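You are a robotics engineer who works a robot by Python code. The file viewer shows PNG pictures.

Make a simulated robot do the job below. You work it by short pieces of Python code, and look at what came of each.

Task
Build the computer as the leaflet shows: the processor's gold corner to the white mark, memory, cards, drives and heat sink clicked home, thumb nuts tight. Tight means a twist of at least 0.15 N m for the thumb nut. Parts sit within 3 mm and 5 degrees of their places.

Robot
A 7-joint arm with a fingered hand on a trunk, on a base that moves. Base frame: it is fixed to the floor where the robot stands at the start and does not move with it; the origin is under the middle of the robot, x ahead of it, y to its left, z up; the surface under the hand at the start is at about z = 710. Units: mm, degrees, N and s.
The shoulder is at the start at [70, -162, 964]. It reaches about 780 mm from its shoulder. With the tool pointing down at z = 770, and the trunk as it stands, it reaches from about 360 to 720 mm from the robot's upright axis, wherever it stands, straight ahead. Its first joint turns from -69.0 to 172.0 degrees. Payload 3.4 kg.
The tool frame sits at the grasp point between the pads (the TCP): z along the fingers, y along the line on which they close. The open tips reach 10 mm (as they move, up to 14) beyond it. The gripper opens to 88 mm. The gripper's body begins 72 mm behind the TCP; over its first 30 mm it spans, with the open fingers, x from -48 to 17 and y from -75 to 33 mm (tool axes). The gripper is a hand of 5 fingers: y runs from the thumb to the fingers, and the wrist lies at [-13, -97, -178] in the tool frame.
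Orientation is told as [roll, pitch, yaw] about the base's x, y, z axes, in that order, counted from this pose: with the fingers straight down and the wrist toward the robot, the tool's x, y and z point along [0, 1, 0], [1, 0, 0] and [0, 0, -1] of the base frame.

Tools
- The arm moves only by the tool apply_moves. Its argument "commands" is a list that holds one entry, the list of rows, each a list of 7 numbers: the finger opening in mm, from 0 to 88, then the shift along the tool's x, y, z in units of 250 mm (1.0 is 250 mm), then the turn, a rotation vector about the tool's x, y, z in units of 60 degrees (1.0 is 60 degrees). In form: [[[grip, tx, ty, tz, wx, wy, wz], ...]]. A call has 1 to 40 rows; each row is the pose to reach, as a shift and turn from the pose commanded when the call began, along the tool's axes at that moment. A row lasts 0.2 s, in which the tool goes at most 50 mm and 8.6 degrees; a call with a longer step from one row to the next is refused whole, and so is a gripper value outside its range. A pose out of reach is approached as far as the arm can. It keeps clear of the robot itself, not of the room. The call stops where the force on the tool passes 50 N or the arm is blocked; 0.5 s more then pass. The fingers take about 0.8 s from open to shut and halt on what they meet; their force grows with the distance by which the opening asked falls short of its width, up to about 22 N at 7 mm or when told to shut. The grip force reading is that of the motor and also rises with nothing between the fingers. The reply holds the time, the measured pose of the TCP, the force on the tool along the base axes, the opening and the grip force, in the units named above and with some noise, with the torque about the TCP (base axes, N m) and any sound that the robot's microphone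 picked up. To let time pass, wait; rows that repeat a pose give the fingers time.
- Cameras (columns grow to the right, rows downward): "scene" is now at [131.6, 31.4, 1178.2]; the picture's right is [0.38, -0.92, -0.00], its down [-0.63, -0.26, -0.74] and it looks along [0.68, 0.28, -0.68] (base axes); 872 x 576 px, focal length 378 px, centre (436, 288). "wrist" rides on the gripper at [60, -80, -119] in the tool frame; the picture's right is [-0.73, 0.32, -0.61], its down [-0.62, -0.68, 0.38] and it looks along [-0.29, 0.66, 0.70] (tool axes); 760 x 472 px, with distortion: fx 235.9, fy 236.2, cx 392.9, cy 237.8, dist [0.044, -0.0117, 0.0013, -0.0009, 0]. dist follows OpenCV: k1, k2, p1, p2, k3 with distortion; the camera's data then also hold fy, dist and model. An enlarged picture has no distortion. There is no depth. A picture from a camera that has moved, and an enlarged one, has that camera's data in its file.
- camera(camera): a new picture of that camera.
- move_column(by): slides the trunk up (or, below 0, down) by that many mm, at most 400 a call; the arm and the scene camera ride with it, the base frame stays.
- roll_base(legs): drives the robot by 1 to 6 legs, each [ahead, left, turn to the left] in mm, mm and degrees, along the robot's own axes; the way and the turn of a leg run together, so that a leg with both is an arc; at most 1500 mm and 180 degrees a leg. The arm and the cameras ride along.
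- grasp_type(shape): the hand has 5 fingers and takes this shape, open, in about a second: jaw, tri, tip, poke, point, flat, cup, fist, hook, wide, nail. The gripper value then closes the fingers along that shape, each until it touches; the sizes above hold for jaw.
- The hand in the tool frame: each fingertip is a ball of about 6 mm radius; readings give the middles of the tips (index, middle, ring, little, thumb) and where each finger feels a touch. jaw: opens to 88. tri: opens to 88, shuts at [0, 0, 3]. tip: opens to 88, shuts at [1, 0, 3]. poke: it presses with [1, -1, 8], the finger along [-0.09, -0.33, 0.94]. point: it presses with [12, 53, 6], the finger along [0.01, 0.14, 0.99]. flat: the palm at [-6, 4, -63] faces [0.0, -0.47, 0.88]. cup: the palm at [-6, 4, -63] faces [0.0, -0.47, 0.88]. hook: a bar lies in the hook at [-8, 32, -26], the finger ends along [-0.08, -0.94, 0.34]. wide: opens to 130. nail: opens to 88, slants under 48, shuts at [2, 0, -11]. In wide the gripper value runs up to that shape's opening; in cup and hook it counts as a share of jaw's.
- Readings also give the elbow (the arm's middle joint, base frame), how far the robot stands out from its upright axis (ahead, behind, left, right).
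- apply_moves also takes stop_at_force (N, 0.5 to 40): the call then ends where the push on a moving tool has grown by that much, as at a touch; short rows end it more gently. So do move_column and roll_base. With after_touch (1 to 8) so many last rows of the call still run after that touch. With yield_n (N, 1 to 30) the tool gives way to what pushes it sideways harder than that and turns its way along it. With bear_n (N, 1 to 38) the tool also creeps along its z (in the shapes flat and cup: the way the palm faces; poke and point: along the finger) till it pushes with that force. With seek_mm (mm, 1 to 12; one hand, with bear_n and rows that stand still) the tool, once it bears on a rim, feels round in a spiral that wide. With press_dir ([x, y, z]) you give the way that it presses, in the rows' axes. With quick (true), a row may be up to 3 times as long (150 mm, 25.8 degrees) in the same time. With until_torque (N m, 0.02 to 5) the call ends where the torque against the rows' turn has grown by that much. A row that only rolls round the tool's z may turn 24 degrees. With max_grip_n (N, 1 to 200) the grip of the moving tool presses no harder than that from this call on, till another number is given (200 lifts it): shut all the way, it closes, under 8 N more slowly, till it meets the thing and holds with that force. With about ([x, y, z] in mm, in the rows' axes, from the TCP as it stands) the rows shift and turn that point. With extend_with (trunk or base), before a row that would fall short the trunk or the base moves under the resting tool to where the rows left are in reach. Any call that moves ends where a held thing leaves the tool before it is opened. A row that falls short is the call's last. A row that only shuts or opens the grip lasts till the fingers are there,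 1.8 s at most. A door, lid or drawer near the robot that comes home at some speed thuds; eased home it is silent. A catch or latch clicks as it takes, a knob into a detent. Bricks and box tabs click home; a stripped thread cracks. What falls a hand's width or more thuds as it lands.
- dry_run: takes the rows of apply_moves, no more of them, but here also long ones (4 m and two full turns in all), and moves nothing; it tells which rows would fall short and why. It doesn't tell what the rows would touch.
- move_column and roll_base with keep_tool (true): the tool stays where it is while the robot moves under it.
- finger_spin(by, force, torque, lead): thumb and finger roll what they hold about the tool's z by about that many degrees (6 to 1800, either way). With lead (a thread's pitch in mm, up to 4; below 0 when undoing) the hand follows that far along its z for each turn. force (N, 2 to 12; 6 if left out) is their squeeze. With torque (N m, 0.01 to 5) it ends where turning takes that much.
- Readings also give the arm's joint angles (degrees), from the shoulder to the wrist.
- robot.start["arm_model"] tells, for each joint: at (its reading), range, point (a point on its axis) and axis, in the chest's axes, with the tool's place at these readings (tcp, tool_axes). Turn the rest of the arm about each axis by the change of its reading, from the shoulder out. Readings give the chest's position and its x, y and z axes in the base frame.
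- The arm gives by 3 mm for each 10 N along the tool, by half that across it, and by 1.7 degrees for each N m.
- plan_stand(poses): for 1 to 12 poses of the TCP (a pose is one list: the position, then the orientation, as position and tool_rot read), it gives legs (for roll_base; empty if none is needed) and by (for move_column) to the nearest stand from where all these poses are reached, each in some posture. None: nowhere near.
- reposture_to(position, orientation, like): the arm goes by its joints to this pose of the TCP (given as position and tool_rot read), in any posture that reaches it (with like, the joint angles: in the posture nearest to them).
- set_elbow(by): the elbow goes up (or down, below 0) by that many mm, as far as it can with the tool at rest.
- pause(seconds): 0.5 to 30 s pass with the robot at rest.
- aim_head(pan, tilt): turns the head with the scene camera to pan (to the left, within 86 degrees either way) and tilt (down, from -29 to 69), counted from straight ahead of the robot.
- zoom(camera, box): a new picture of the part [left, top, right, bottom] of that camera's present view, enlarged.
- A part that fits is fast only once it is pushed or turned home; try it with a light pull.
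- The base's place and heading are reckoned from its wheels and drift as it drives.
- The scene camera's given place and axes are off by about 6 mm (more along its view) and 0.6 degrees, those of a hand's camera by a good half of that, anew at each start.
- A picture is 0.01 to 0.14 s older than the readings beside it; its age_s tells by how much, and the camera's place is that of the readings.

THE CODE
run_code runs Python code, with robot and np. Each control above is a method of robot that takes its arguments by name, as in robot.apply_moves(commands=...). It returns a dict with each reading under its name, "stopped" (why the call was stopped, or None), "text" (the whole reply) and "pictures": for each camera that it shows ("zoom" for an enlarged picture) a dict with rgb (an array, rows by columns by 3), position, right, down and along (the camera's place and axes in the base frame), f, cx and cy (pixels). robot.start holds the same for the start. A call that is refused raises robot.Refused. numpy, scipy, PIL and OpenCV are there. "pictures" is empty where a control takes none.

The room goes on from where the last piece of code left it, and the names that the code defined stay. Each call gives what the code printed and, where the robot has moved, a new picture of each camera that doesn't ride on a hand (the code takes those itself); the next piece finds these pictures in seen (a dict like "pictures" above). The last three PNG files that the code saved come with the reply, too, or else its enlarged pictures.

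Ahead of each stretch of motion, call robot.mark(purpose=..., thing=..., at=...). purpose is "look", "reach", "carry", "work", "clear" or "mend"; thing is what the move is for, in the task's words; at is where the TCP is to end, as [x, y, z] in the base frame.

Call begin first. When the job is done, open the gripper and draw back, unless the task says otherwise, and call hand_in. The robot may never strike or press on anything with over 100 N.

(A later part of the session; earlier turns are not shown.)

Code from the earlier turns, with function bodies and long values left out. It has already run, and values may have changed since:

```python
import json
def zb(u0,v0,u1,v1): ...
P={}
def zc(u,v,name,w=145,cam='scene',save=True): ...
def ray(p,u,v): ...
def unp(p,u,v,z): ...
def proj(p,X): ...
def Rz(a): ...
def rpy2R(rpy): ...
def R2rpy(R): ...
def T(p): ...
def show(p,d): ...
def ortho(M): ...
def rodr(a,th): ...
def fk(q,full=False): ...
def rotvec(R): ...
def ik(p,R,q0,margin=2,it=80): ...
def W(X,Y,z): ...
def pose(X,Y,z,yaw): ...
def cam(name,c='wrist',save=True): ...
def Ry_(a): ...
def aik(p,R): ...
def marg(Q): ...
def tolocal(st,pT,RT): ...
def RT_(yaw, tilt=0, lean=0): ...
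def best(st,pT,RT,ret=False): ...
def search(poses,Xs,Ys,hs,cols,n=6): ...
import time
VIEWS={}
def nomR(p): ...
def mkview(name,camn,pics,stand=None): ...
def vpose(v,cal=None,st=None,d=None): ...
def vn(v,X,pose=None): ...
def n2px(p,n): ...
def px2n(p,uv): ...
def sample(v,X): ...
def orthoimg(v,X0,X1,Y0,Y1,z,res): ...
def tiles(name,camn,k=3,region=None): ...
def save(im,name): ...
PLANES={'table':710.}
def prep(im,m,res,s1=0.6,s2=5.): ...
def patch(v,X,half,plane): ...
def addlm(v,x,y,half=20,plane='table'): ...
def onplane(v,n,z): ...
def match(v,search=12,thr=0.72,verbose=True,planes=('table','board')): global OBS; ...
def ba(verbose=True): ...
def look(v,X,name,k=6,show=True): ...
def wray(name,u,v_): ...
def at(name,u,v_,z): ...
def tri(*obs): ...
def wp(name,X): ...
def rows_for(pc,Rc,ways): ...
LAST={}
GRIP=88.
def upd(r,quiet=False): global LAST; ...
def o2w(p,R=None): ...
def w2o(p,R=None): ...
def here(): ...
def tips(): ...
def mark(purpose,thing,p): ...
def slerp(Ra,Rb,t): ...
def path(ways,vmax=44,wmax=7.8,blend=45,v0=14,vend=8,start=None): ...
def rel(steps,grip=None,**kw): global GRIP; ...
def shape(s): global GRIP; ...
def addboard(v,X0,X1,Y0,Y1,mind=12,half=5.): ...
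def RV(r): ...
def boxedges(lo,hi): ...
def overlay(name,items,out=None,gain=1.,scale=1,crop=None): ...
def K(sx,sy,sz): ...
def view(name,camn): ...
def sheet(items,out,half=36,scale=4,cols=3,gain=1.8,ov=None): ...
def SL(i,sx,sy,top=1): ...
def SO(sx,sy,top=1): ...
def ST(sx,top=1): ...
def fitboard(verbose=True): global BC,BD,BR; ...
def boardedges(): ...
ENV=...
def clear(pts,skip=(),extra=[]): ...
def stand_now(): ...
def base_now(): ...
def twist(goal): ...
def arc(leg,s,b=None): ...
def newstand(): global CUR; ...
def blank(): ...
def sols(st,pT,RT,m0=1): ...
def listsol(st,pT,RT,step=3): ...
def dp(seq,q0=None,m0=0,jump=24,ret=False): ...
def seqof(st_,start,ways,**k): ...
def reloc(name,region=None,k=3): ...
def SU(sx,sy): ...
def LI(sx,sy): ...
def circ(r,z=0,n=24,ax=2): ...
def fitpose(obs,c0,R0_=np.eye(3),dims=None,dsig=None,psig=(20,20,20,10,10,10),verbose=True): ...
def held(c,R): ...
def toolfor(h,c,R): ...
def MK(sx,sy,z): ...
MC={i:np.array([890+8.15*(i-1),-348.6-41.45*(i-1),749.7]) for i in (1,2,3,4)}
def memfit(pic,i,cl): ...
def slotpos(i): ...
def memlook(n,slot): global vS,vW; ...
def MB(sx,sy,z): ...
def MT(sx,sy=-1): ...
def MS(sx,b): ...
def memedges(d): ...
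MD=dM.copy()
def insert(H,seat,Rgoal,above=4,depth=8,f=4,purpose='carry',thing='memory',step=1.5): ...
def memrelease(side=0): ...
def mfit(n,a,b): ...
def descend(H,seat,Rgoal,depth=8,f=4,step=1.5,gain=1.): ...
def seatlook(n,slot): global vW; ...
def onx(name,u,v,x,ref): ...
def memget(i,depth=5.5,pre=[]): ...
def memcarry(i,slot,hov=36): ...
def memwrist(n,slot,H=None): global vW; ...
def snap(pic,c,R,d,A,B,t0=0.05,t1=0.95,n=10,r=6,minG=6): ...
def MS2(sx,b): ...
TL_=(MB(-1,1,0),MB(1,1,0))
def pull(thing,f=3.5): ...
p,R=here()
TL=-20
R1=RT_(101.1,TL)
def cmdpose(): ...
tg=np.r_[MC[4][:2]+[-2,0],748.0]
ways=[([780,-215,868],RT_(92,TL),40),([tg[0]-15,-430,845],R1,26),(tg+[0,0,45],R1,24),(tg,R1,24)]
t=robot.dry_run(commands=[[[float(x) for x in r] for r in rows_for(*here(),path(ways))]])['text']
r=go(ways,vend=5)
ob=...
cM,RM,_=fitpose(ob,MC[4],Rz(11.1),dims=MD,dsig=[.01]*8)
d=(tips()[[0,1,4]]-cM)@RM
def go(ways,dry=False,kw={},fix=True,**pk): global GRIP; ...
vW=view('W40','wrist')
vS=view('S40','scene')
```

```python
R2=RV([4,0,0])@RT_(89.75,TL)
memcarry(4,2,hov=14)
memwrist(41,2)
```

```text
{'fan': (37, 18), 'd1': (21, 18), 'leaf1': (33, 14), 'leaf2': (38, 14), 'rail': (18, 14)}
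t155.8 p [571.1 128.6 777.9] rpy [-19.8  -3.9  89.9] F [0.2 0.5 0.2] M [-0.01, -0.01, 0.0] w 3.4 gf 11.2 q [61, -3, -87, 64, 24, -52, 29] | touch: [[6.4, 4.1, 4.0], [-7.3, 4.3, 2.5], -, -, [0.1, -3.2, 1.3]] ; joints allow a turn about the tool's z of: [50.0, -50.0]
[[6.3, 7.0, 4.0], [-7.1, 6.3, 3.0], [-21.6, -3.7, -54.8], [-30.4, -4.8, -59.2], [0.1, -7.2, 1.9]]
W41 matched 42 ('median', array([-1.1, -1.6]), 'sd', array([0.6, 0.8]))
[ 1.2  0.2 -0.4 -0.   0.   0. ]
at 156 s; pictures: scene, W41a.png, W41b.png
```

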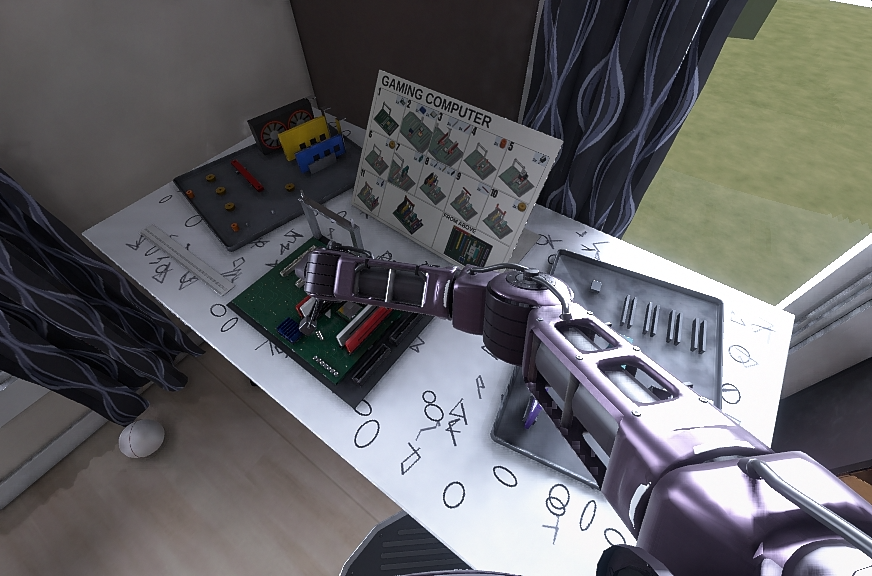

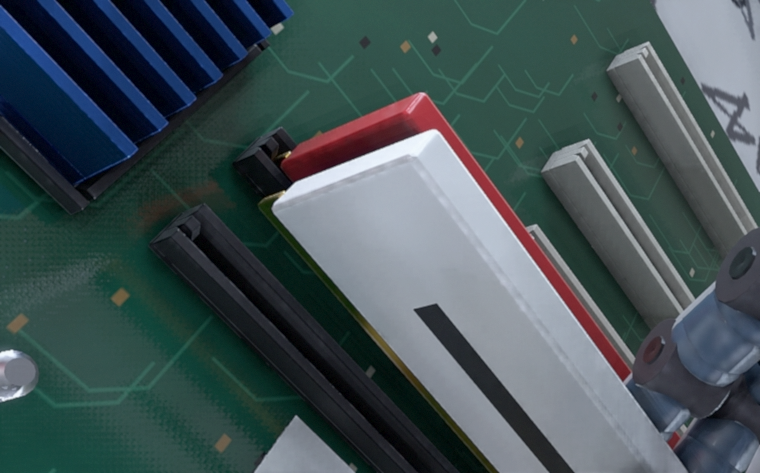

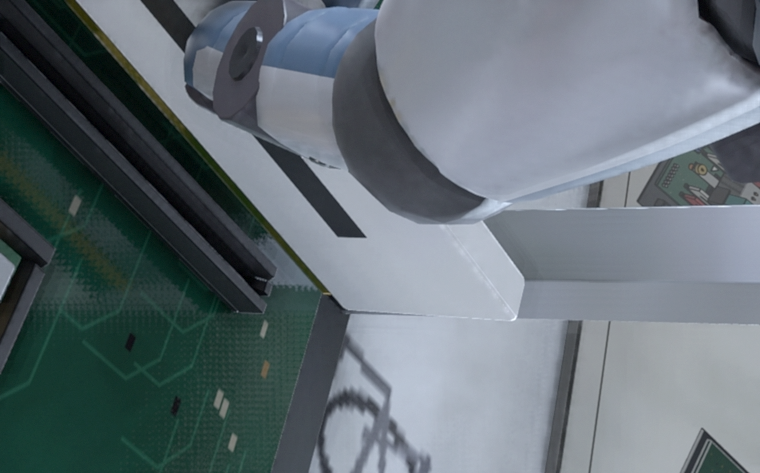

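```python
H=mfit(41,[(437,128),(413,156),(272,206),(258,203),(413,309),(437,304)],[(348,312),(516,320),(524,279),(337,237),(367,237),(322,292)]);print(slotpos(2))
Rg=RV([2.5,0,0])@BR
r=descend(H,slotpos(2),Rg,f=7,depth=9)
seatlook(42,2)
```

```text
c [568.5 128.4 781.1] rot [2.27, 0.08, -1.42] dims [133.2   6.6  29.5   4.8   1.6  90.4  14.3  19. ] sd [0.16, 0.29, 0.3, 0.31, 0.19, 0.17, 0.01, 0.01, 0.01, 0.01, 0.01, 0.01, 0.01, 0.01] res [0.9 0.3 1.4 0.6 0.4 1.  3.2 0.3 0.8 0.7 1.1 2.5]
top in tool [ 1.4  0.  -3.9] tab ends [634.4 128.1 746.7] [502.5 131.4 746.9]
[570.1 130.1 732.3]
to go [  1.6  -0.2 -14. ] [ 0.2 -0.1  1.3]
t159.5 p [571.2 130.8 762.8] rpy [-20.4  -4.6  91. ] F [-1.5 -0.7  1.8] M [0.06, -0.01, 0.0] w 3.4 gf 11.1 q [60, -4, -89, 62, 24, -48, 30] | touch: [[7.0, 2.8, 3.0], [-7.4, 6.8, 0.7], -, -, [0.2, -4.6, 2.2]] ; joints allow a turn about the tool's z of: [50.0, -50.0] ; stopped in row 16: the force on the tool changed by as much as was asked; the commanded pose now lies on the row's line, as far along as the tool got
part - seat [-1.3  2.7 -1.1] [ 0.5 -0.5 -0.2]
at 159 s; pictures: scene, a.png
```

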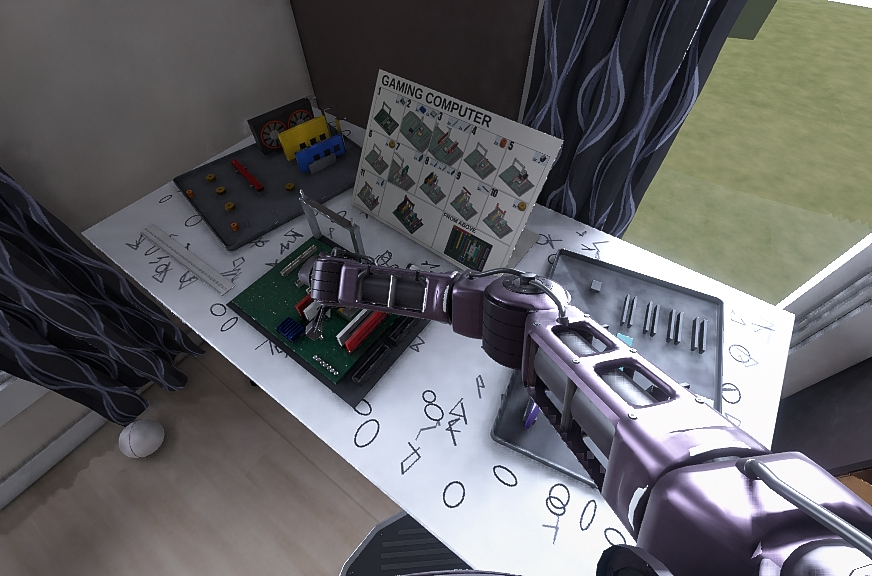

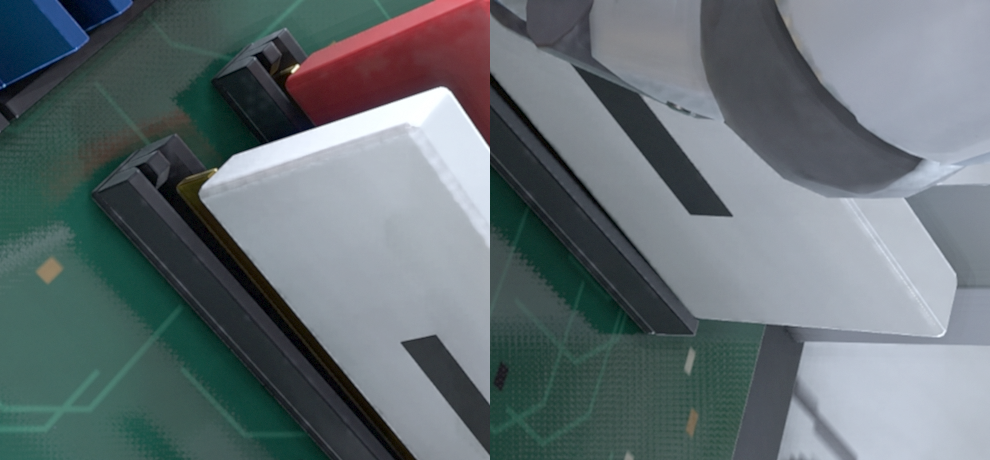

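```python
vW=tiles('W43','wrist',3,(0,100,500,472));match(vW,search=4);_=ba(False);fitboard(False);VIEWS['W42']['d']=vW['d'];print(np.round(vW['d'],2))
H=mfit(42,[(444+130,86),(414+130,126),(198+130,196),(176+130,188),(400+130,341),(434+130,335)],[(698-290,320),(944-290,336),(958-290,282),(691-290,215),(734-290,217),None]);print(slotpos(2),LAST['fingertips'])
p,R=here();it=[(p+R@H[0]+R@H[1]@[0,-.4,MD[2]+MD[3]+.6],R@H[1],memedges(MD)),(BC,BR,boardedges())]
for k in 'ab': overlay('W42'+k,it,'W42'+k,gain=1.3)
```

```text
W43 matched 35 ('median', array([-0.3,  1.7]), 'sd', array([0.5, 0.4]))
[-0.6  0.8  0.1 -0.1 -0.   0.1]
c [571.3 129.  765.2] rot [1.88, 1.46, -0.46] dims [133.2   6.6  29.5   4.8   1.6  90.4  14.3  19. ] sd [0.22, 0.37, 0.36, 0.36, 0.2, 0.19, 0.01, 0.01, 0.01, 0.01, 0.01, 0.01, 0.01, 0.01] res [1.2 1.1 1.2 1.1 0.9 0.2 0.3 1.1 1.6 0.4 0.9]
top in tool [-0.9 -1.5 -2.4] tab ends [636.4 129.7 729.2] [504.4 130.7 732.6]
[570.  130.1 732.3] [[6.3, 7.0, 4.0], [-7.1, 6.3, 3.0], [-21.6, -3.7, -54.8], [-30.4, -4.8, -59.2], [-0.1, -8.0, 2.3]]
at 159 s; pictures: W42a.png, W42b.png
```

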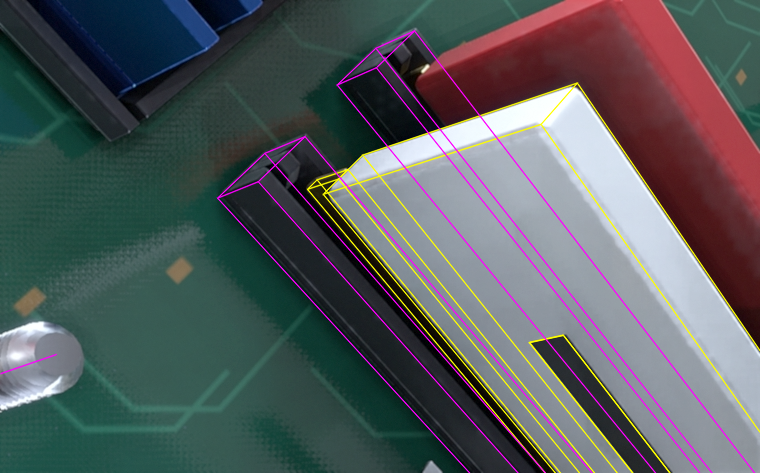

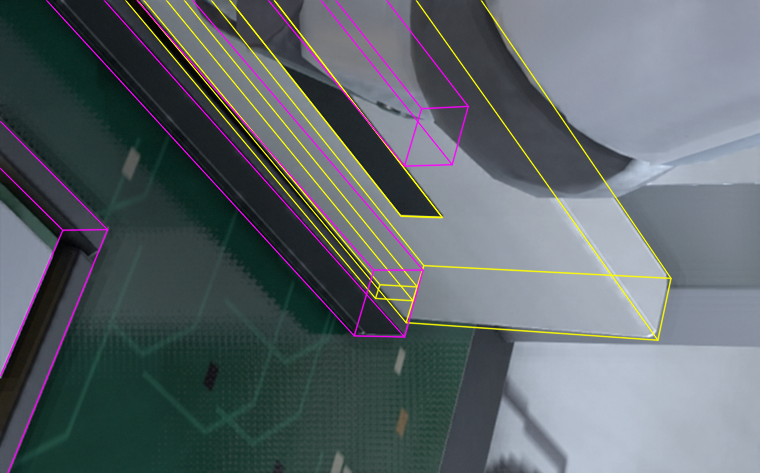

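```python
mark('work','memory',here()[0]-[0,0,3])
r=rel([[-0.3,-0.7,0,0,-1.5,0.3],[-0.6,-1,-1,0,-3,0.4]]+[[-0.6,-1,-1-1.2*i,0,-3,0.4] for i in range(1,7)],stop_at_force=10)
print(LAST['fingertips']);seatlook(44,2)
```

```text
t161.5 p [570.5 128.9 761.7] rpy [-23.3  -4.7  91.6] F [-1.3  0.   1.8] M [0.04, 0.01, -0.01] w 3.4 gf 11.0 q [60, -4, -90, 63, 20, -49, 31] | touch: [[7.4, 3.0, 3.5], [-7.0, 7.0, 2.3], -, -, [0.8, -4.2, 1.4]] ; joints allow a turn about the tool's z of: [50.0, -50.0] ; stopped in row 8: the force on the tool changed by as much as was asked; the commanded pose now lies on the row's line, as far along as the tool got
[[6.3, 7.0, 4.0], [-7.1, 6.3, 3.0], [-21.6, -3.7, -54.8], [-30.4, -4.8, -59.2], [-0.1, -8.0, 2.3]]
at 162 s; pictures: scene, a.png
```

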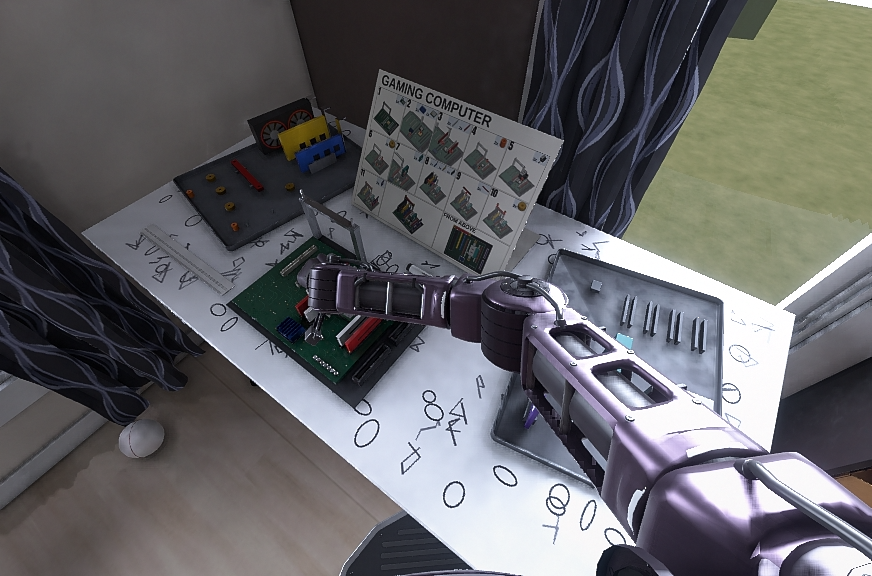

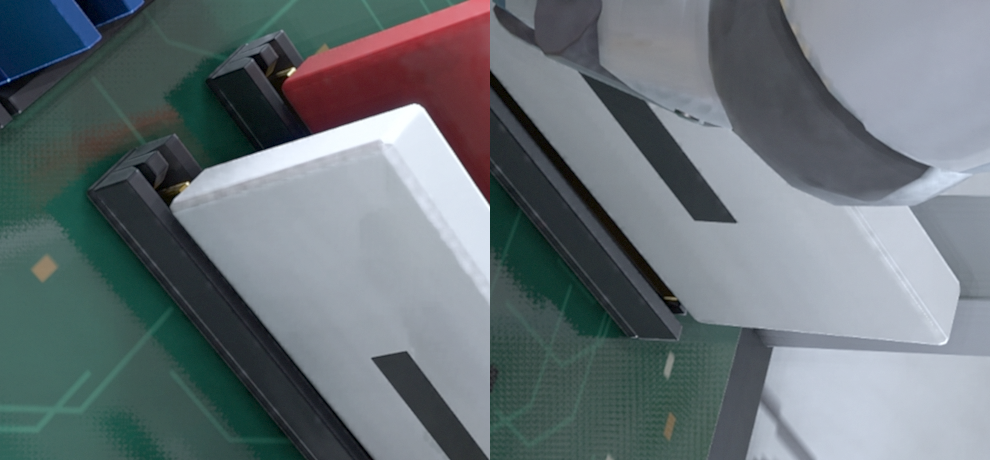

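```python
mark('work','memory',slotpos(2)+[0,-6,36])
rel([[0,-2,0.5]],grip=11)
p,R=here();top=slotpos(2)+[0,0,32.5]
Rp=RV([0,0,0])@RT_(90,-20);ti=np.array([7,11,3.3])
pt=top+[0,0,6.3+5]-Rp@ti;print(pt)
go([(p+[0,-1,14],R,11),(np.r_[pt[:2],max(pt[2],p[2]+15)],Rp,11)],vend=5,blend=5)
print(LAST['fingertips'],tips()[0]-top)
vW=tiles('W45','wrist',3,(0,100,500,472));match(vW,search=4);_=ba(False);fitboard(False);print(np.round(vW['d'],2))
_=look(vW,top+[-30,0,-5],'W45c',3)
```

```text
t162.2 p [571.8 126.1 762.9] rpy [-23.2  -4.3  91.7] F [-1.2 -1.6  1.8] M [0.04, 0.03, 0.06] w 7.7 gf 0.1 q [60, -4, -90, 63, 20, -50, 31] | touch: [[9.4, 21.9, -4.4], [-4.0, 21.7, 1.3], -, -, -] ; joints allow a turn about the tool's z of: [50.0, -50.0]
[575.5 119.1 781.6]
t163.3 p [575.6 119.  782.6] rpy [-19.8  -0.2  90.2] F [0.5 0.4 0.2] M [-0.02, -0.02, 0.0] w 11.5 gf 0.0 q [63, -3, -88, 65, 30, -55, 26] | joints allow a turn about the tool's z of: [50.0, -50.0]
[[7.2, 12.6, 4.5], [-6.6, 11.1, 3.4], [-20.3, -5.5, -51.3], [-31.6, -6.0, -54.6], [-0.4, -11.7, 2.4]] [ 0.3  1.5 11.2]
W45 matched 42 ('median', array([ 0.4, -1.8]), 'sd', array([0.3, 0.5]))
[ 0.5 -1.  -0.1  0.   0.   0. ]
at 163 s; pictures: scene, W45c.png
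```

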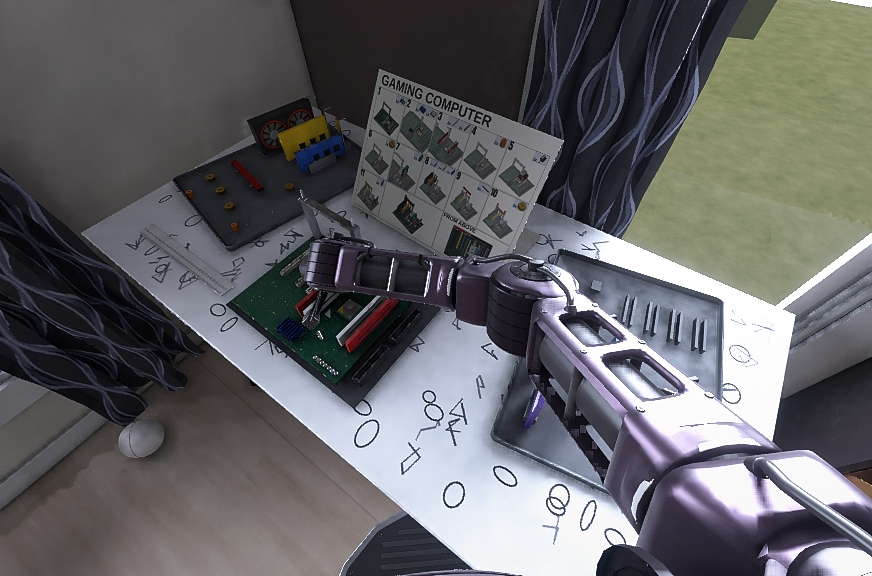

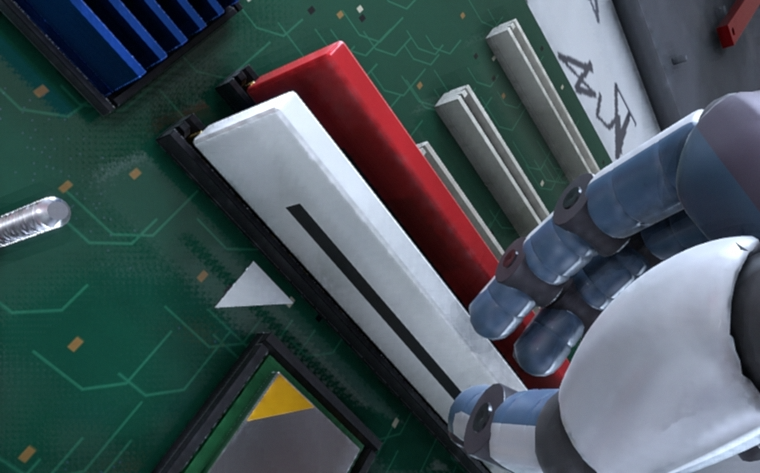

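```python
mark('work','memory',here()[0]-[0,2,9])
r=rel([[0,-2.2,-2*i] for i in range(1,9)],stop_at_force=8)
print(tips()[0]-slotpos(2));seatlook(46,2)
```

```text
t165.2 p [576.3 117.4 776.4] rpy [-20.   -0.7  90.3] F [ 1.3 -0.8  3.8] M [0.06, 0.01, 0.01] w 12.2 gf 0.0 q [62, -2, -88, 65, 28, -54, 26] | touch: [[11.1, 10.9, 10.3], -, -, -, -] ; joints allow a turn about the tool's z of: [50.0, -50.0] ; heard: snap ; stopped in row 7: the force on the tool changed by as much as was asked; the commanded pose now lies on the row's line, as far along as the tool got
[ 0.1 -1.5 39.6]
at 165 s; pictures: scene, a.png
```

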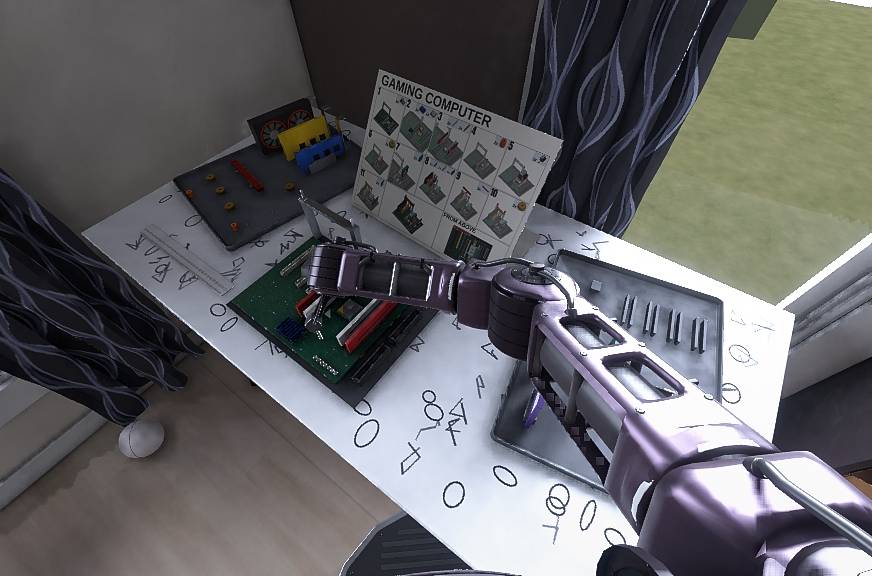

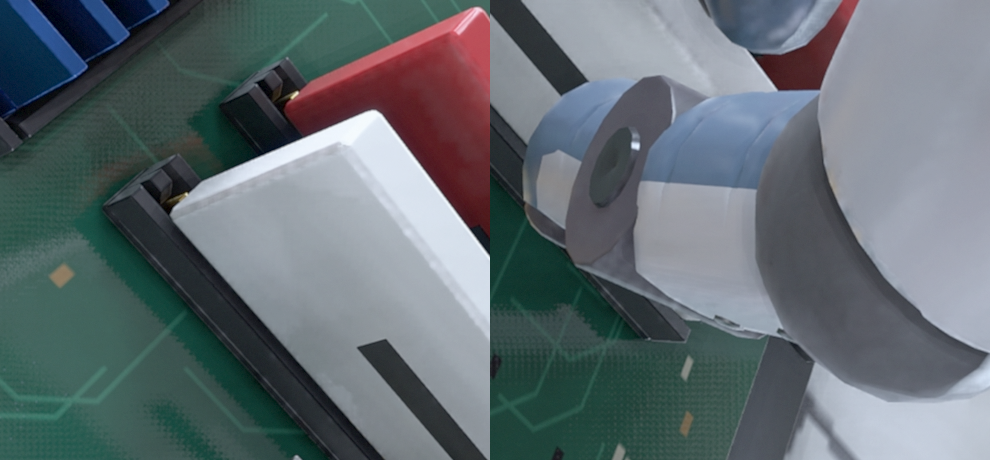

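```python
p,R=here();mark('clear','memory',[540,90,850])
go([(p+[0,0,35],R),([540,90,850],RT_(70,-10))],vend=14)
vS=view('S47','scene');_=look(vS,BC+[0,0,20],'S47a',4)
overlay('S8sp',[],'a',gain=1.5);overlay('S8nuts',[],'b',gain=1.5)
```

```text
t166.7 p [540.4  89.9 849.6] rpy [-10.2   0.6  70. ] F [-0.4 -0.7  0. ] M [0.0, 0.01, -0.03] w 11.9 gf 0.1 q [70, -1, -87, 82, 34, -76, 53] | joints allow a turn about the tool's z of: [50.0, -90.0]
at 167 s; pictures: scene, S47a.png, a.png, b.png
```

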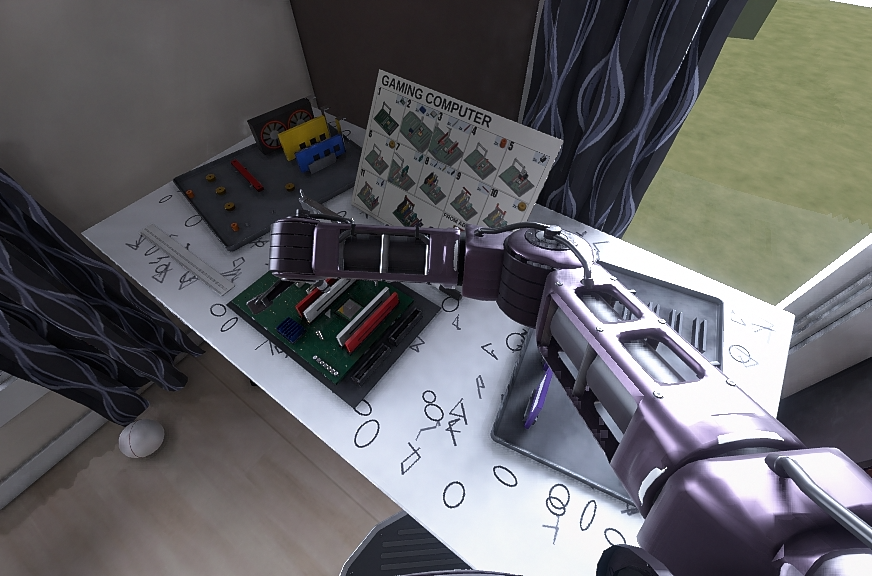

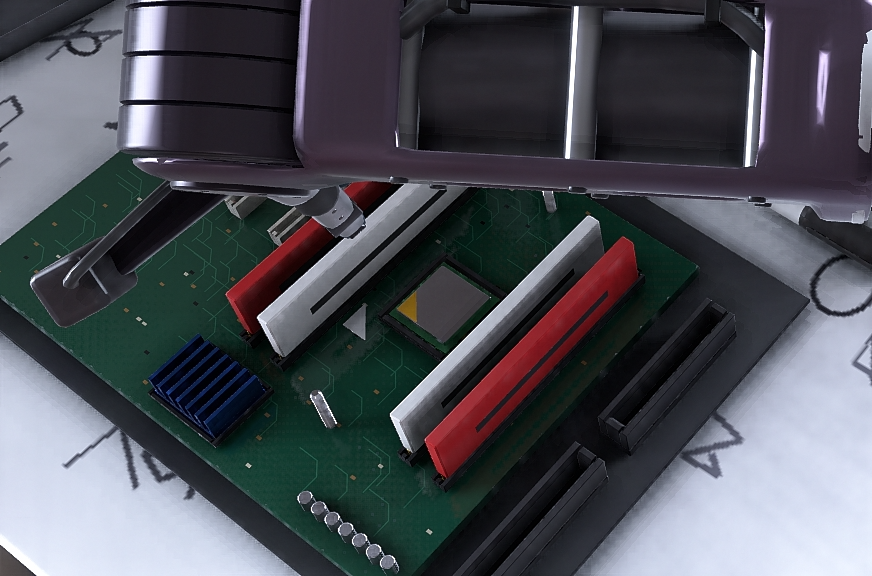

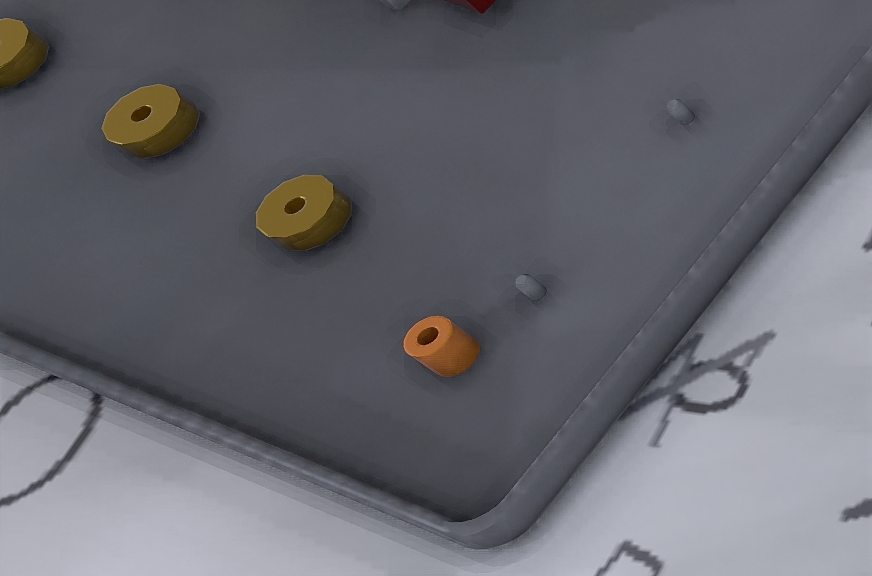

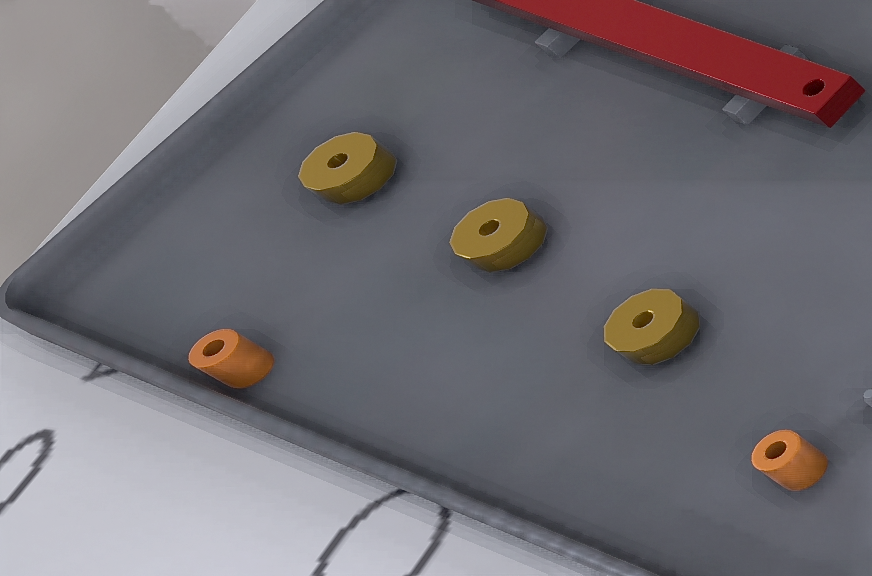

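```python
SP={1:tri(('l2',96,402),('S8nuts',214,347)),2:tri(('l2',694,443),('S8sp',428,336),('S8nuts',776,450))}
NU={1:tri(('l2',223,263),('S8nuts',337,160)),2:tri(('l2',384,303),('S8nuts',489,227)),3:tri(('l2',548,360),('S8nuts',642,319))}
print(SP,NU)
def cyl(r,h,rh=2.6): return circ(r)+circ(r,-h)+circ(rh)
sheet([('S8sp',SP[2][:3]-[0,0,5]),('l2',SP[2][:3]-[0,0,5]),('S8nuts',SP[1][:3]-[0,0,5]),('S8nuts',NU[3][:3]-[0,0,4]),('l2',NU[3][:3]-[0,0,4]),('S8nuts',NU[1][:3]-[0,0,4])],'a',half=60,scale=2,gain=1.3,ov=[(x[:3],np.eye(3),cyl(7,15)) for x in SP.values()]+[(x[:3],np.eye(3),cyl(12,10)) for x in NU.values()])
for i in (1,2,3,4): ENV['s%d'%i]=(list(slotpos(i)[:2])+[726],0,[134,7,37])
def stud(s): return BC+BR@[s*BD[7],0,BD[8]]
print(stud(1),stud(-1))
for yaw in (0,20,45,70,90):
    print(yaw,clear([(stud(1)+[0,0,-12],RT_(yaw))]),clear([(stud(-1)+[0,0,-12],RT_(yaw))]))
```

```text
{1: array([587.4, 654. , 728.3,   0.1]), 2: array([581.2, 465.6, 728.9,   0. ])} {1: array([654.2, 665.7, 726.7,   0.1]), 2: array([638.9, 601.5, 726.3,   0.1]), 3: array([616. , 533.4, 726.6,   0.1])}
[646.1  88.  755. ] [493.8  88.3 755. ]
0 {'rail': (34, 8), 's2': (27, 12), 's3': (15, 13), 's4': (26, 13)} {'s2': (25, 9), 's3': (9, 13), 's4': (22, 13)}
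20 {'s3': (16, 7), 'rail': (22, 9), 's2': (29, 11), 's4': (31, 3)} {'s2': (11, 9), 's3': (12, 13), 's4': (26, 13), 's1': (31, 9)}
45 {'s3': (5, 7), 's4': (21, 7), 'rail': (8, 9), 's2': (22, 11), 's1': (35, 9)} {'s2': (0, 9), 's3': (18, 13), 's4': (31, 3), 's1': (17, 9)}
70 {'s3': (2, 7), 's4': (13, 7), 'rail': (0, 9), 's2': (11, 9), 's1': (18, 9)} {'s3': (14, 7), 's4': (22, 7), 's2': (-2, 9), 's1': (9, 9)}
90 {'s3': (5, 7), 'rail': (-1, 10), 's2': (0, 9), 's4': (13, 7), 's1': (9, 9)} {'s3': (5, 7), 's4': (13, 7), 's2': (-2, 10), 's1': (8, 10)}
at 167 s; pictures: a.png
```

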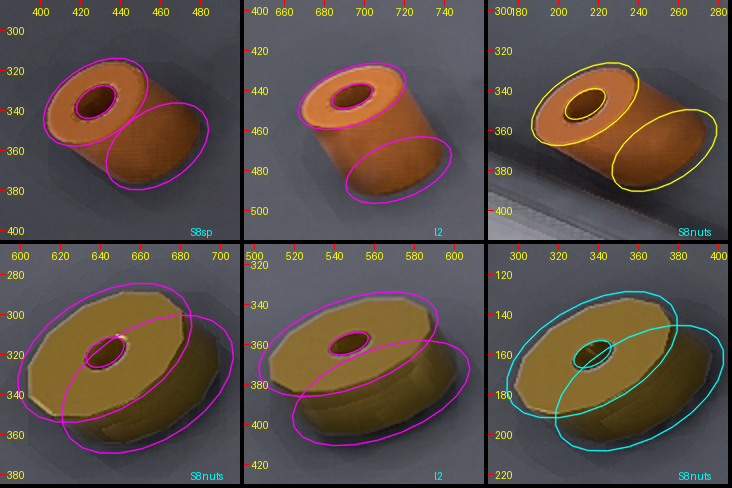

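```python
P['S47']=vS['pics'][0];P['S47']['view']='S47'
print('ball',at('S47',141,438,45),'curtain',at('S47',185,385,0),at('S47',130,420,0))
FLOOR=[(368,565),(400,667),(484,535),(526,640),(425,550)]
def floor_ok(X,Y,m=40): return min(np.hypot(X-a,Y-b) for a,b in FLOOR)>261+m
qn=np.array(LAST['joint angles']);pl,Rl=tolocal(stand_now(),*here());print(stand_now())
res=[];t=time.time()
for st_ in [(X,Y,h,c) for X in (80,130,180,230) for Y in (100,170,240,310) for h in (0,15,30,45) for c in (70,120,170)]:
    if not floor_ok(*st_[:2]): continue
    y1=np.clip(st_[2]+40,40,75);Rs=RT_(5)
    ks=[(SP[1][:3],RT_(y1)),(stud(-1)-[0,0,10],Rs),(stud(1)-[0,0,10],Rs),(stud(-1)+[0,0,50],Rs)]
    if min(best(st_,*k) for k in ks)<4: continue
    p0=Rz(st_[2])@pl+[st_[0],st_[1],964.3+st_[3]];Rr=Rz(st_[2])@Rl
    w=[(SP[1][:3]+[0,0,60],RT_(y1)),ks[0],(SP[1][:3]+[-30,-50,70],RT_(y1)),([520,200,810],RT_(20)),ks[3],ks[1],(stud(1)+[0,0,50],Rs),ks[2]]
    res.append((round(float(dp(seqof(st_,(p0,Rr),w,blend=5),qn)),1),st_))
print(sorted(res,reverse=True)[:14],time.time()-t);blank()
```

```text
ball [ 41.8 707.6  45. ] curtain [228.7 791.4   0. ] [ 40.7 831.5   0. ]
(np.float64(249.88071834751878), np.float64(-359.71086691182705), np.float64(40.272685892409335), np.float64(176.9000000000001))
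[(6.3, (80, 310, 30, 170)), (4.5, (80, 310, 45, 170)), (4.4, (80, 310, 15, 120)), (-50.0, (130, 310, 45, 170)), (-50.0, (80, 310, 45, 120))] 2.0739755630493164
at 167 s; pictures: n.png
```

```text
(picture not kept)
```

```python
HAND=[([-13,-97,-178],48),([-13,-64,-134],46),([-13,-37,-98],42),([-13,-5,-72],35),([63,-88,-127],24),([35,-85,-140],15),([0,-45,-62],21),([0,-36,-35],11),([0,25,-58],16),([3,27,-30],9),([-10,33,-36],9),([0,19,-11],8),([0,-22,-12],8),([-30,12,-45],16),([-8,10,-31],8),([-28,25,-60],15)]
res=[];t=time.time();yaws=[-60,-40,-20,0,20,40,60,80]
for st_ in [(X,Y,h,c) for X in (100,150,200,240) for Y in (60,130,200,270) for h in (10,25,40,55) for c in (120,175)]:
    if not floor_ok(*st_[:2]): continue
    a=[best(st_,SP[1][:3],RT_(y)) for y in (40,60,80)]
    if max(a)<8: continue
    b=[min(best(st_,stud(-1)-[0,0,10],RT_(y)),best(st_,stud(-1)+[0,0,40],RT_(y))) for y in yaws];c=[min(best(st_,stud(1)-[0,0,10],RT_(y)),best(st_,stud(1)+[0,0,40],RT_(y))) for y in yaws[:6]]
    res.append((round(min(max(a),max(b),max(c))),st_,np.round(a).astype(int).tolist(),np.round(b).astype(int).tolist(),np.round(c).astype(int).tolist()))
for r in sorted(res,reverse=True)[:14]: print(r)
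blank()
```

```text
(22, (100, 270, 40, 120), [32, 42, 43], [-50, -50, -50, -50, 1, 8, 15, 22], [23, 23, 21, 23, 29, 36])
(19, (200, 270, 55, 175), [21, 32, 44], [-50, -50, -50, -50, -4, 4, 10, 19], [11, 8, 9, 13, 19, 12])
(19, (150, 270, 40, 175), [30, 39, 41], [-50, -50, -50, -50, 2, 8, 14, 19], [17, 18, 17, 19, 24, 27])
(18, (150, 270, 55, 175), [27, 38, 48], [-50, -50, -50, 2, 7, 14, 15, 18], [20, 17, 18, 20, 21, 19])
(18, (100, 270, 25, 120), [15, 18, 15], [-50, -50, -50, -50, 0, 7, 14, 21], [9, 11, 19, 26, 31, 38])
(17, (150, 270, 25, 175), [13, 17, 16], [-50, -50, -50, -50, 0, 6, 12, 18], [7, 8, 13, 21, 26, 32])
(16, (100, 270, 40, 175), [34, 39, 34], [2, -50, -50, 3, 8, 14, 16, 13], [21, 23, 27, 29, 34, 30])
(15, (100, 200, 55, 175), [36, 36, 27], [-50, -50, -50, -50, 3, 9, 15, 15], [25, 24, 22, 24, 29, 24])
(14, (150, 270, 55, 120), [23, 34, 45], [-50, -50, -50, -50, 1, 7, 12, 14], [14, 11, 11, 15, 18, 17])
(14, (150, 270, 40, 120), [28, 37, 44], [-50, -50, -50, -50, -50, 1, 8, 14], [16, 12, 11, 13, 18, 26])
(14, (150, 200, 55, 175), [32, 42, 44], [-50, -50, -50, -50, -50, 3, 8, 14], [18, 14, 12, 14, 19, 23])
(13, (200, 270, 55, 120), [19, 29, 41], [-50, -50, -50, -50, -50, 4, 9, 13], [4, 2, 3, 7, 13, 9])
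(13, (200, 270, 40, 175), [24, 35, 41], [-50, -50, -50, -50, -50, 4, 9, 13], [12, 8, 8, 10, 16, 22])
(13, (100, 200, 40, 120), [20, 21, 2], [-50, -50, -50, -50, -50, -50, 6, 13], [14, 15, 19, 19, 23, 29])
at 167 s; pictures: n.png
```

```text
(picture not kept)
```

```python
leg=twist([130,270,42]);print(leg)
mark('reach','spacer',[406,729,850])
r=robot.roll_base(legs=[leg]);newstand();upd(r)
upd(robot.aim_head(pan=-40,tilt=54))
shape('tip')
vS=reloc('S48',(0,100,872,576));blank()
```

```text
[322.9816967097132, 555.7950634586127, 1.727314107590665]
t170.6 p [402.5 739.2 850.1] rpy [-10.    0.7  71.7] F [ 0.9 -1.1  1.3] M [-0.01, 0.01, 0.04] w 11.9 gf 0.0 q [70, -1, -86, 82, 34, -76, 53] | 
t172.0 p [402.3 738.9 850.3] rpy [-10.    0.7  71.7] F [-0.1  0.  -0.3] M [-0.02, -0.02, 0.02] w 11.9 gf 0.0 q [70, -1, -86, 82, 34, -76, 53] | 
t172.9 p [402.3 738.9 850.3] rpy [-10.    0.6  71.7] F [-0.8 -0.9 -0.1] M [0.04, 0.02, 0.02] w 82.6 gf 0.0 q [70, -1, -86, 82, 34, -76, 53] | 
[[0.6, 48.5, 1.5], [-6.5, -4.1, -37.4], [-20.3, -4.8, -47.4], [-29.9, -6.7, -52.6], [0.4, -49.2, 0.8]]
S48 matched 9 ('median', array([-1.3,  5.7]), 'sd', array([0.1, 0.2]))
S48 matched 10 ('median', array([0., 0.]), 'sd', array([0.1, 0.1]))
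scene [-1.53, -3.5, -1.64, 0.08, -0.22, 0.06] sd [0.27, 0.29, 0.47, 0.03, 0.04, 0.04]
wrist [2.35, -1.02, -5.85, -0.05, -0.03, -0.15] sd [0.27, 0.22, 0.33, 0.04, 0.03, 0.03]
{'table': (np.float64(709.99), [0.42]), 'board': (np.float64(725.89), [0.42])} {3: [11.53, 4.01, -20.03], 4: [12.59, -2.5, -20.01]}
  W41 42 med 0.3 d [1.24, 0.19, -0.37, -0.01, 0.01, 0.02]
  W43 35 med 0.2 d [-0.59, 0.91, 0.06, -0.06, -0.01, 0.07]
  W45 42 med 0.3 d [0.48, -1.01, -0.15, 0.01, 0.04, 0.02]
  S48 10 med 0.3 d [0.0, -0.0, -0.01, 0.01, -0.03, 0.01]
base [123.7 274.   42. ] tool [403.2 732.5 850.3] [-10.    0.6  71.7]
at 173 s; pictures: scene, n.png
```

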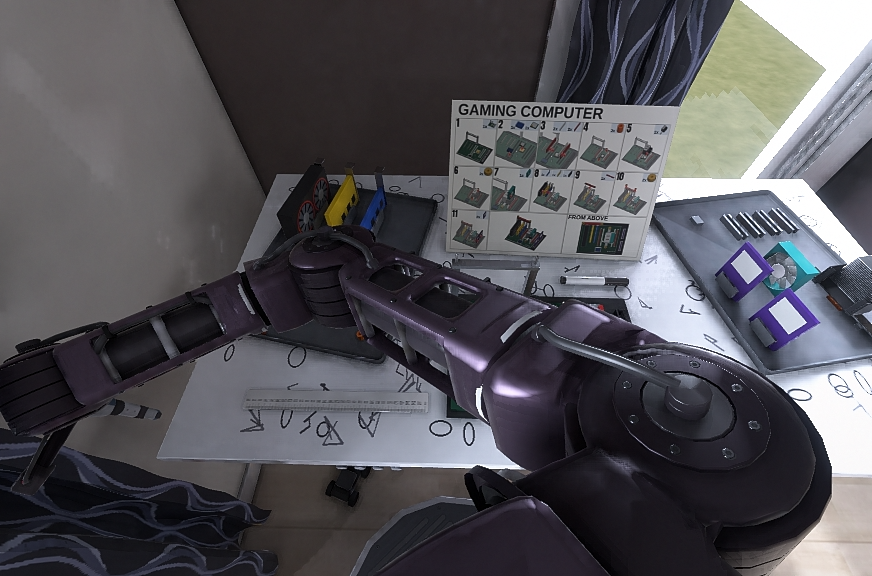

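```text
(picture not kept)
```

```python
P['S48']=vS['pics'][0];P['S48']['view']='S48'
for u,v_ in [(229,353),(297,357),(254,423),(286,420),(309,419),(331,432),(368,422),(412,381),(413,182),(393,188)]:
    x=at('S48',u,v_,PLANES['table']);addlm(vS,x[0],x[1],15)
for n in ('S0','S8','S19','W7','W5'): match(VIEWS[n],search=4,planes=('table',))
_=ba();fitboard(False)
for n,x in dict(card1=[880,500,760],card2=[880,610,770]).items(): look(vS,x,'S48'+n,6,False)
SP={1:tri(('l2',96,402),('S8nuts',214,347)),2:tri(('l2',694,443),('S8sp',428,336),('S8nuts',776,450))};print(SP)
Rp=RT_(70);tg=SP[1][:3]
mark('reach','spacer',tg+[0,0,-2])
go([(tg+[-25,10,75],Rp,36),(tg+[0,0,24],Rp,28)]);print(LAST['fingertips'])
vW=tiles('W49','wrist',3,(0,0,500,472));vS=tiles('S49','scene',3,(150,250,600,480))
for v in (vW,vS): match(v,search=4)
_=ba(False);print(np.round(vW['d'],2),np.round(vS['d'],2))
_=look(vW,tg+[0,0,8],'W49a',4);_=look(vS,tg+[0,0,15],'S49a',8)
```

```text
S0 matched 31 ('median', array([ 0., -0.]), 'sd', array([0.1, 0.2]))
S8 matched 31 ('median', array([ 0., -0.]), 'sd', array([0.1, 0.1]))
S19 matched 22 ('median', array([ 0., -0.]), 'sd', array([0.1, 0.1]))
W7 matched 16 ('median', array([ 0.1, -0.2]), 'sd', array([0.1, 0.2]))
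W5 matched 14 ('median', array([0.2, 0. ]), 'sd', array([0.2, 0.1]))
scene [-1.5, -3.51, -1.67, 0.08, -0.22, 0.06] sd [0.26, 0.29, 0.47, 0.03, 0.04, 0.04]
wrist [2.35, -1.02, -5.84, -0.05, -0.03, -0.15] sd [0.27, 0.22, 0.33, 0.04, 0.03, 0.03]
{'table': (np.float64(709.96), [0.42]), 'board': (np.float64(725.87), [0.42])} {3: [11.53, 4.0, -20.03], 4: [12.9, -2.23, -20.02]}
  W41 42 med 0.3 d [1.24, 0.19, -0.37, -0.01, 0.01, 0.02]
  W43 35 med 0.2 d [-0.59, 0.91, 0.06, -0.06, -0.01, 0.07]
  W45 42 med 0.3 d [0.48, -1.01, -0.15, 0.01, 0.04, 0.02]
  S48 20 med 0.2 d [-0.0, 0.03, 0.05, -0.0, -0.01, 0.0]
{1: array([587.4, 654. , 728.4,   0.1]), 2: array([581.2, 465.6, 728.9,   0. ])}
t175.0 p [586.9 653.  751.6] rpy [-0.2  0.  70.1] F [ 0.2 -0.3  0.8] M [0.02, 0.02, 0.0] w 25.3 gf 0.0 q [64, 22, -88, 70, 49, -42, 33] | joints allow a turn about the tool's z of: [90.0, -10.0]
[[-0.2, 18.9, 3.7], [-6.5, -2.2, -40.4], [-20.3, -4.8, -47.4], [-29.9, -6.7, -52.6], [0.2, -21.0, 3.2]]
W49 matched 2 ('median', array([ 1.8, -0.5]), 'sd', array([0.1, 0.2]))
S49 matched 40 ('median', array([ 0. , -0.2]), 'sd', array([0.1, 0.1]))
[-0.2 -0.2 -0.3  0.  -0.1  0. ] [-0.  -0.   0.3  0.   0.   0.1]
at 175 s; pictures: scene, W49a.png, S49a.png
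```

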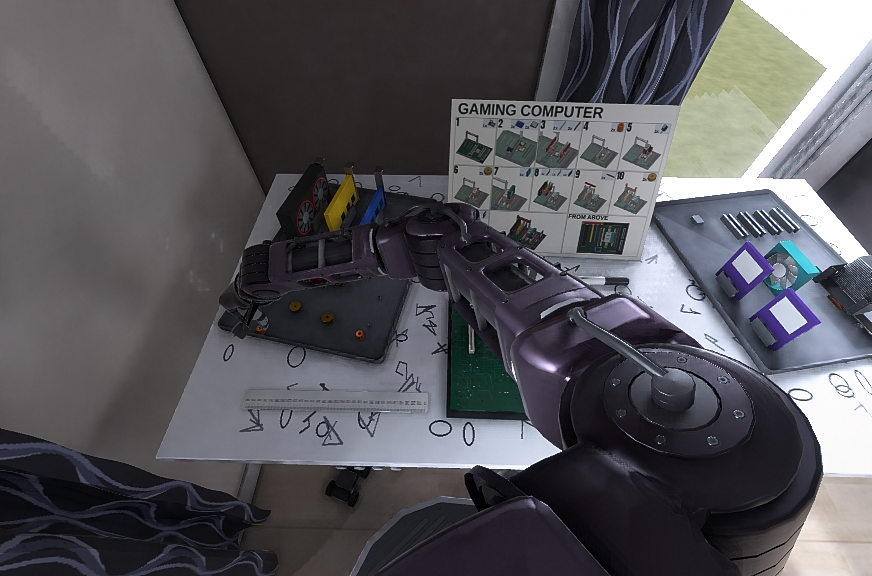

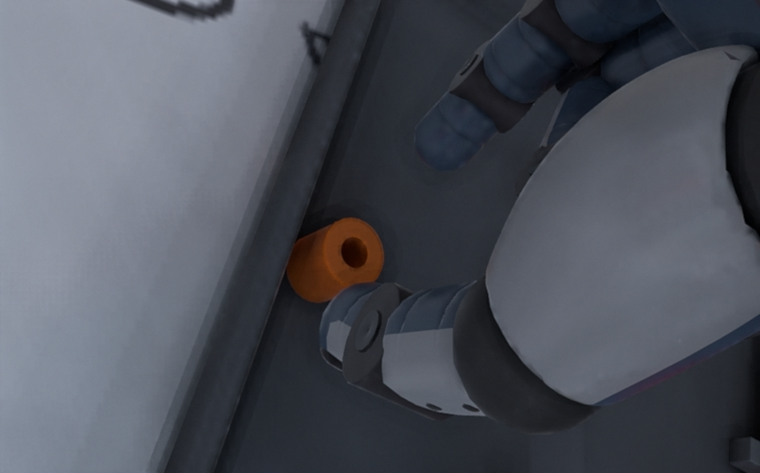

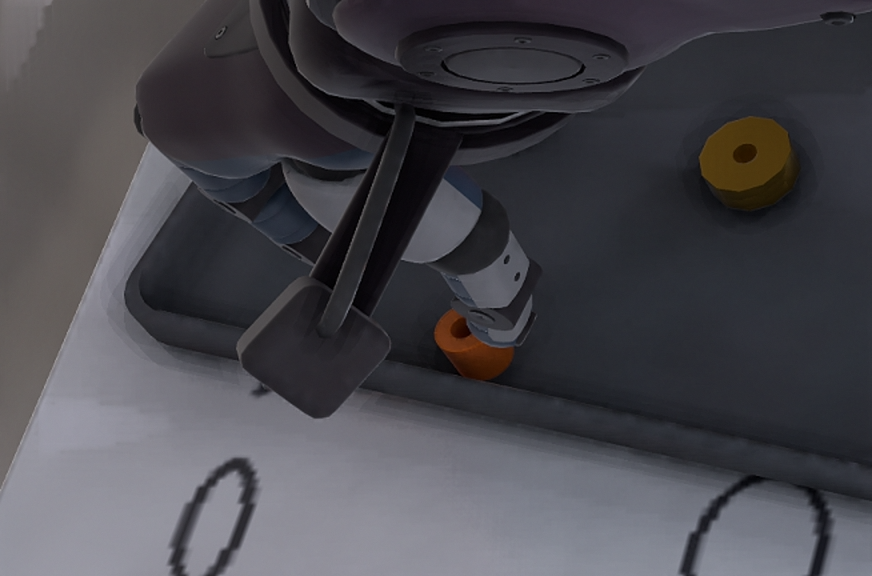

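```python
def noD(name,u,v,z):
    V=VIEWS[P[name]['view']];C,R=vpose(V,d=np.zeros(6));d=R@np.r_[px2n(P[name],(u,v)),1];return C+d*(z-C[2])/d[2]
x=at('W49a',354,252,728.5);print(x,noD('W49a',354,252,728.5),tri(('W49a',354,252),('S49a',461,329),('l2',96,402),('S8nuts',214,347)))
tg=np.r_[(x[:2]+SP[1][:2])/2,728.5-4+3]-Rp@[0.2,-0.7,0]
go([(tg,Rp,25)],vend=4);print(tg-here()[0],LAST['fingertips'])
vW=view('W50','wrist');_=look(vW,x,'W50a',6,False)
p,R=here();overlay('W50a',[(x,np.eye(3),cyl(6.5,14)),(p,R,[([0,-20,3],[0,20,3]),([0,0,-1],[0,0,13])])],'a',gain=1.6)
```

```text
[587.2 653.4 728.5] [587.7 653.3 728.5] [587.3 653.7 728.6   0.4]
t175.9 p [588.1 653.8 726.5] rpy [-0.2  0.  70.2] F [ 0.7  0.2 -0.6] M [0.02, -0.01, -0.02] w 23.5 gf 0.1 q [61, 20, -88, 65, 49, -38, 31] | joints allow a turn about the tool's z of: [90.0, -10.0]
[-0.4  0.5  1. ] [[-0.2, 18.5, 4.0], [-6.5, -2.2, -40.4], [-20.6, -5.2, -45.5], [-30.4, -6.9, -51.8], [-0.5, -19.2, 2.0]]
at 176 s; pictures: scene, a.png
```

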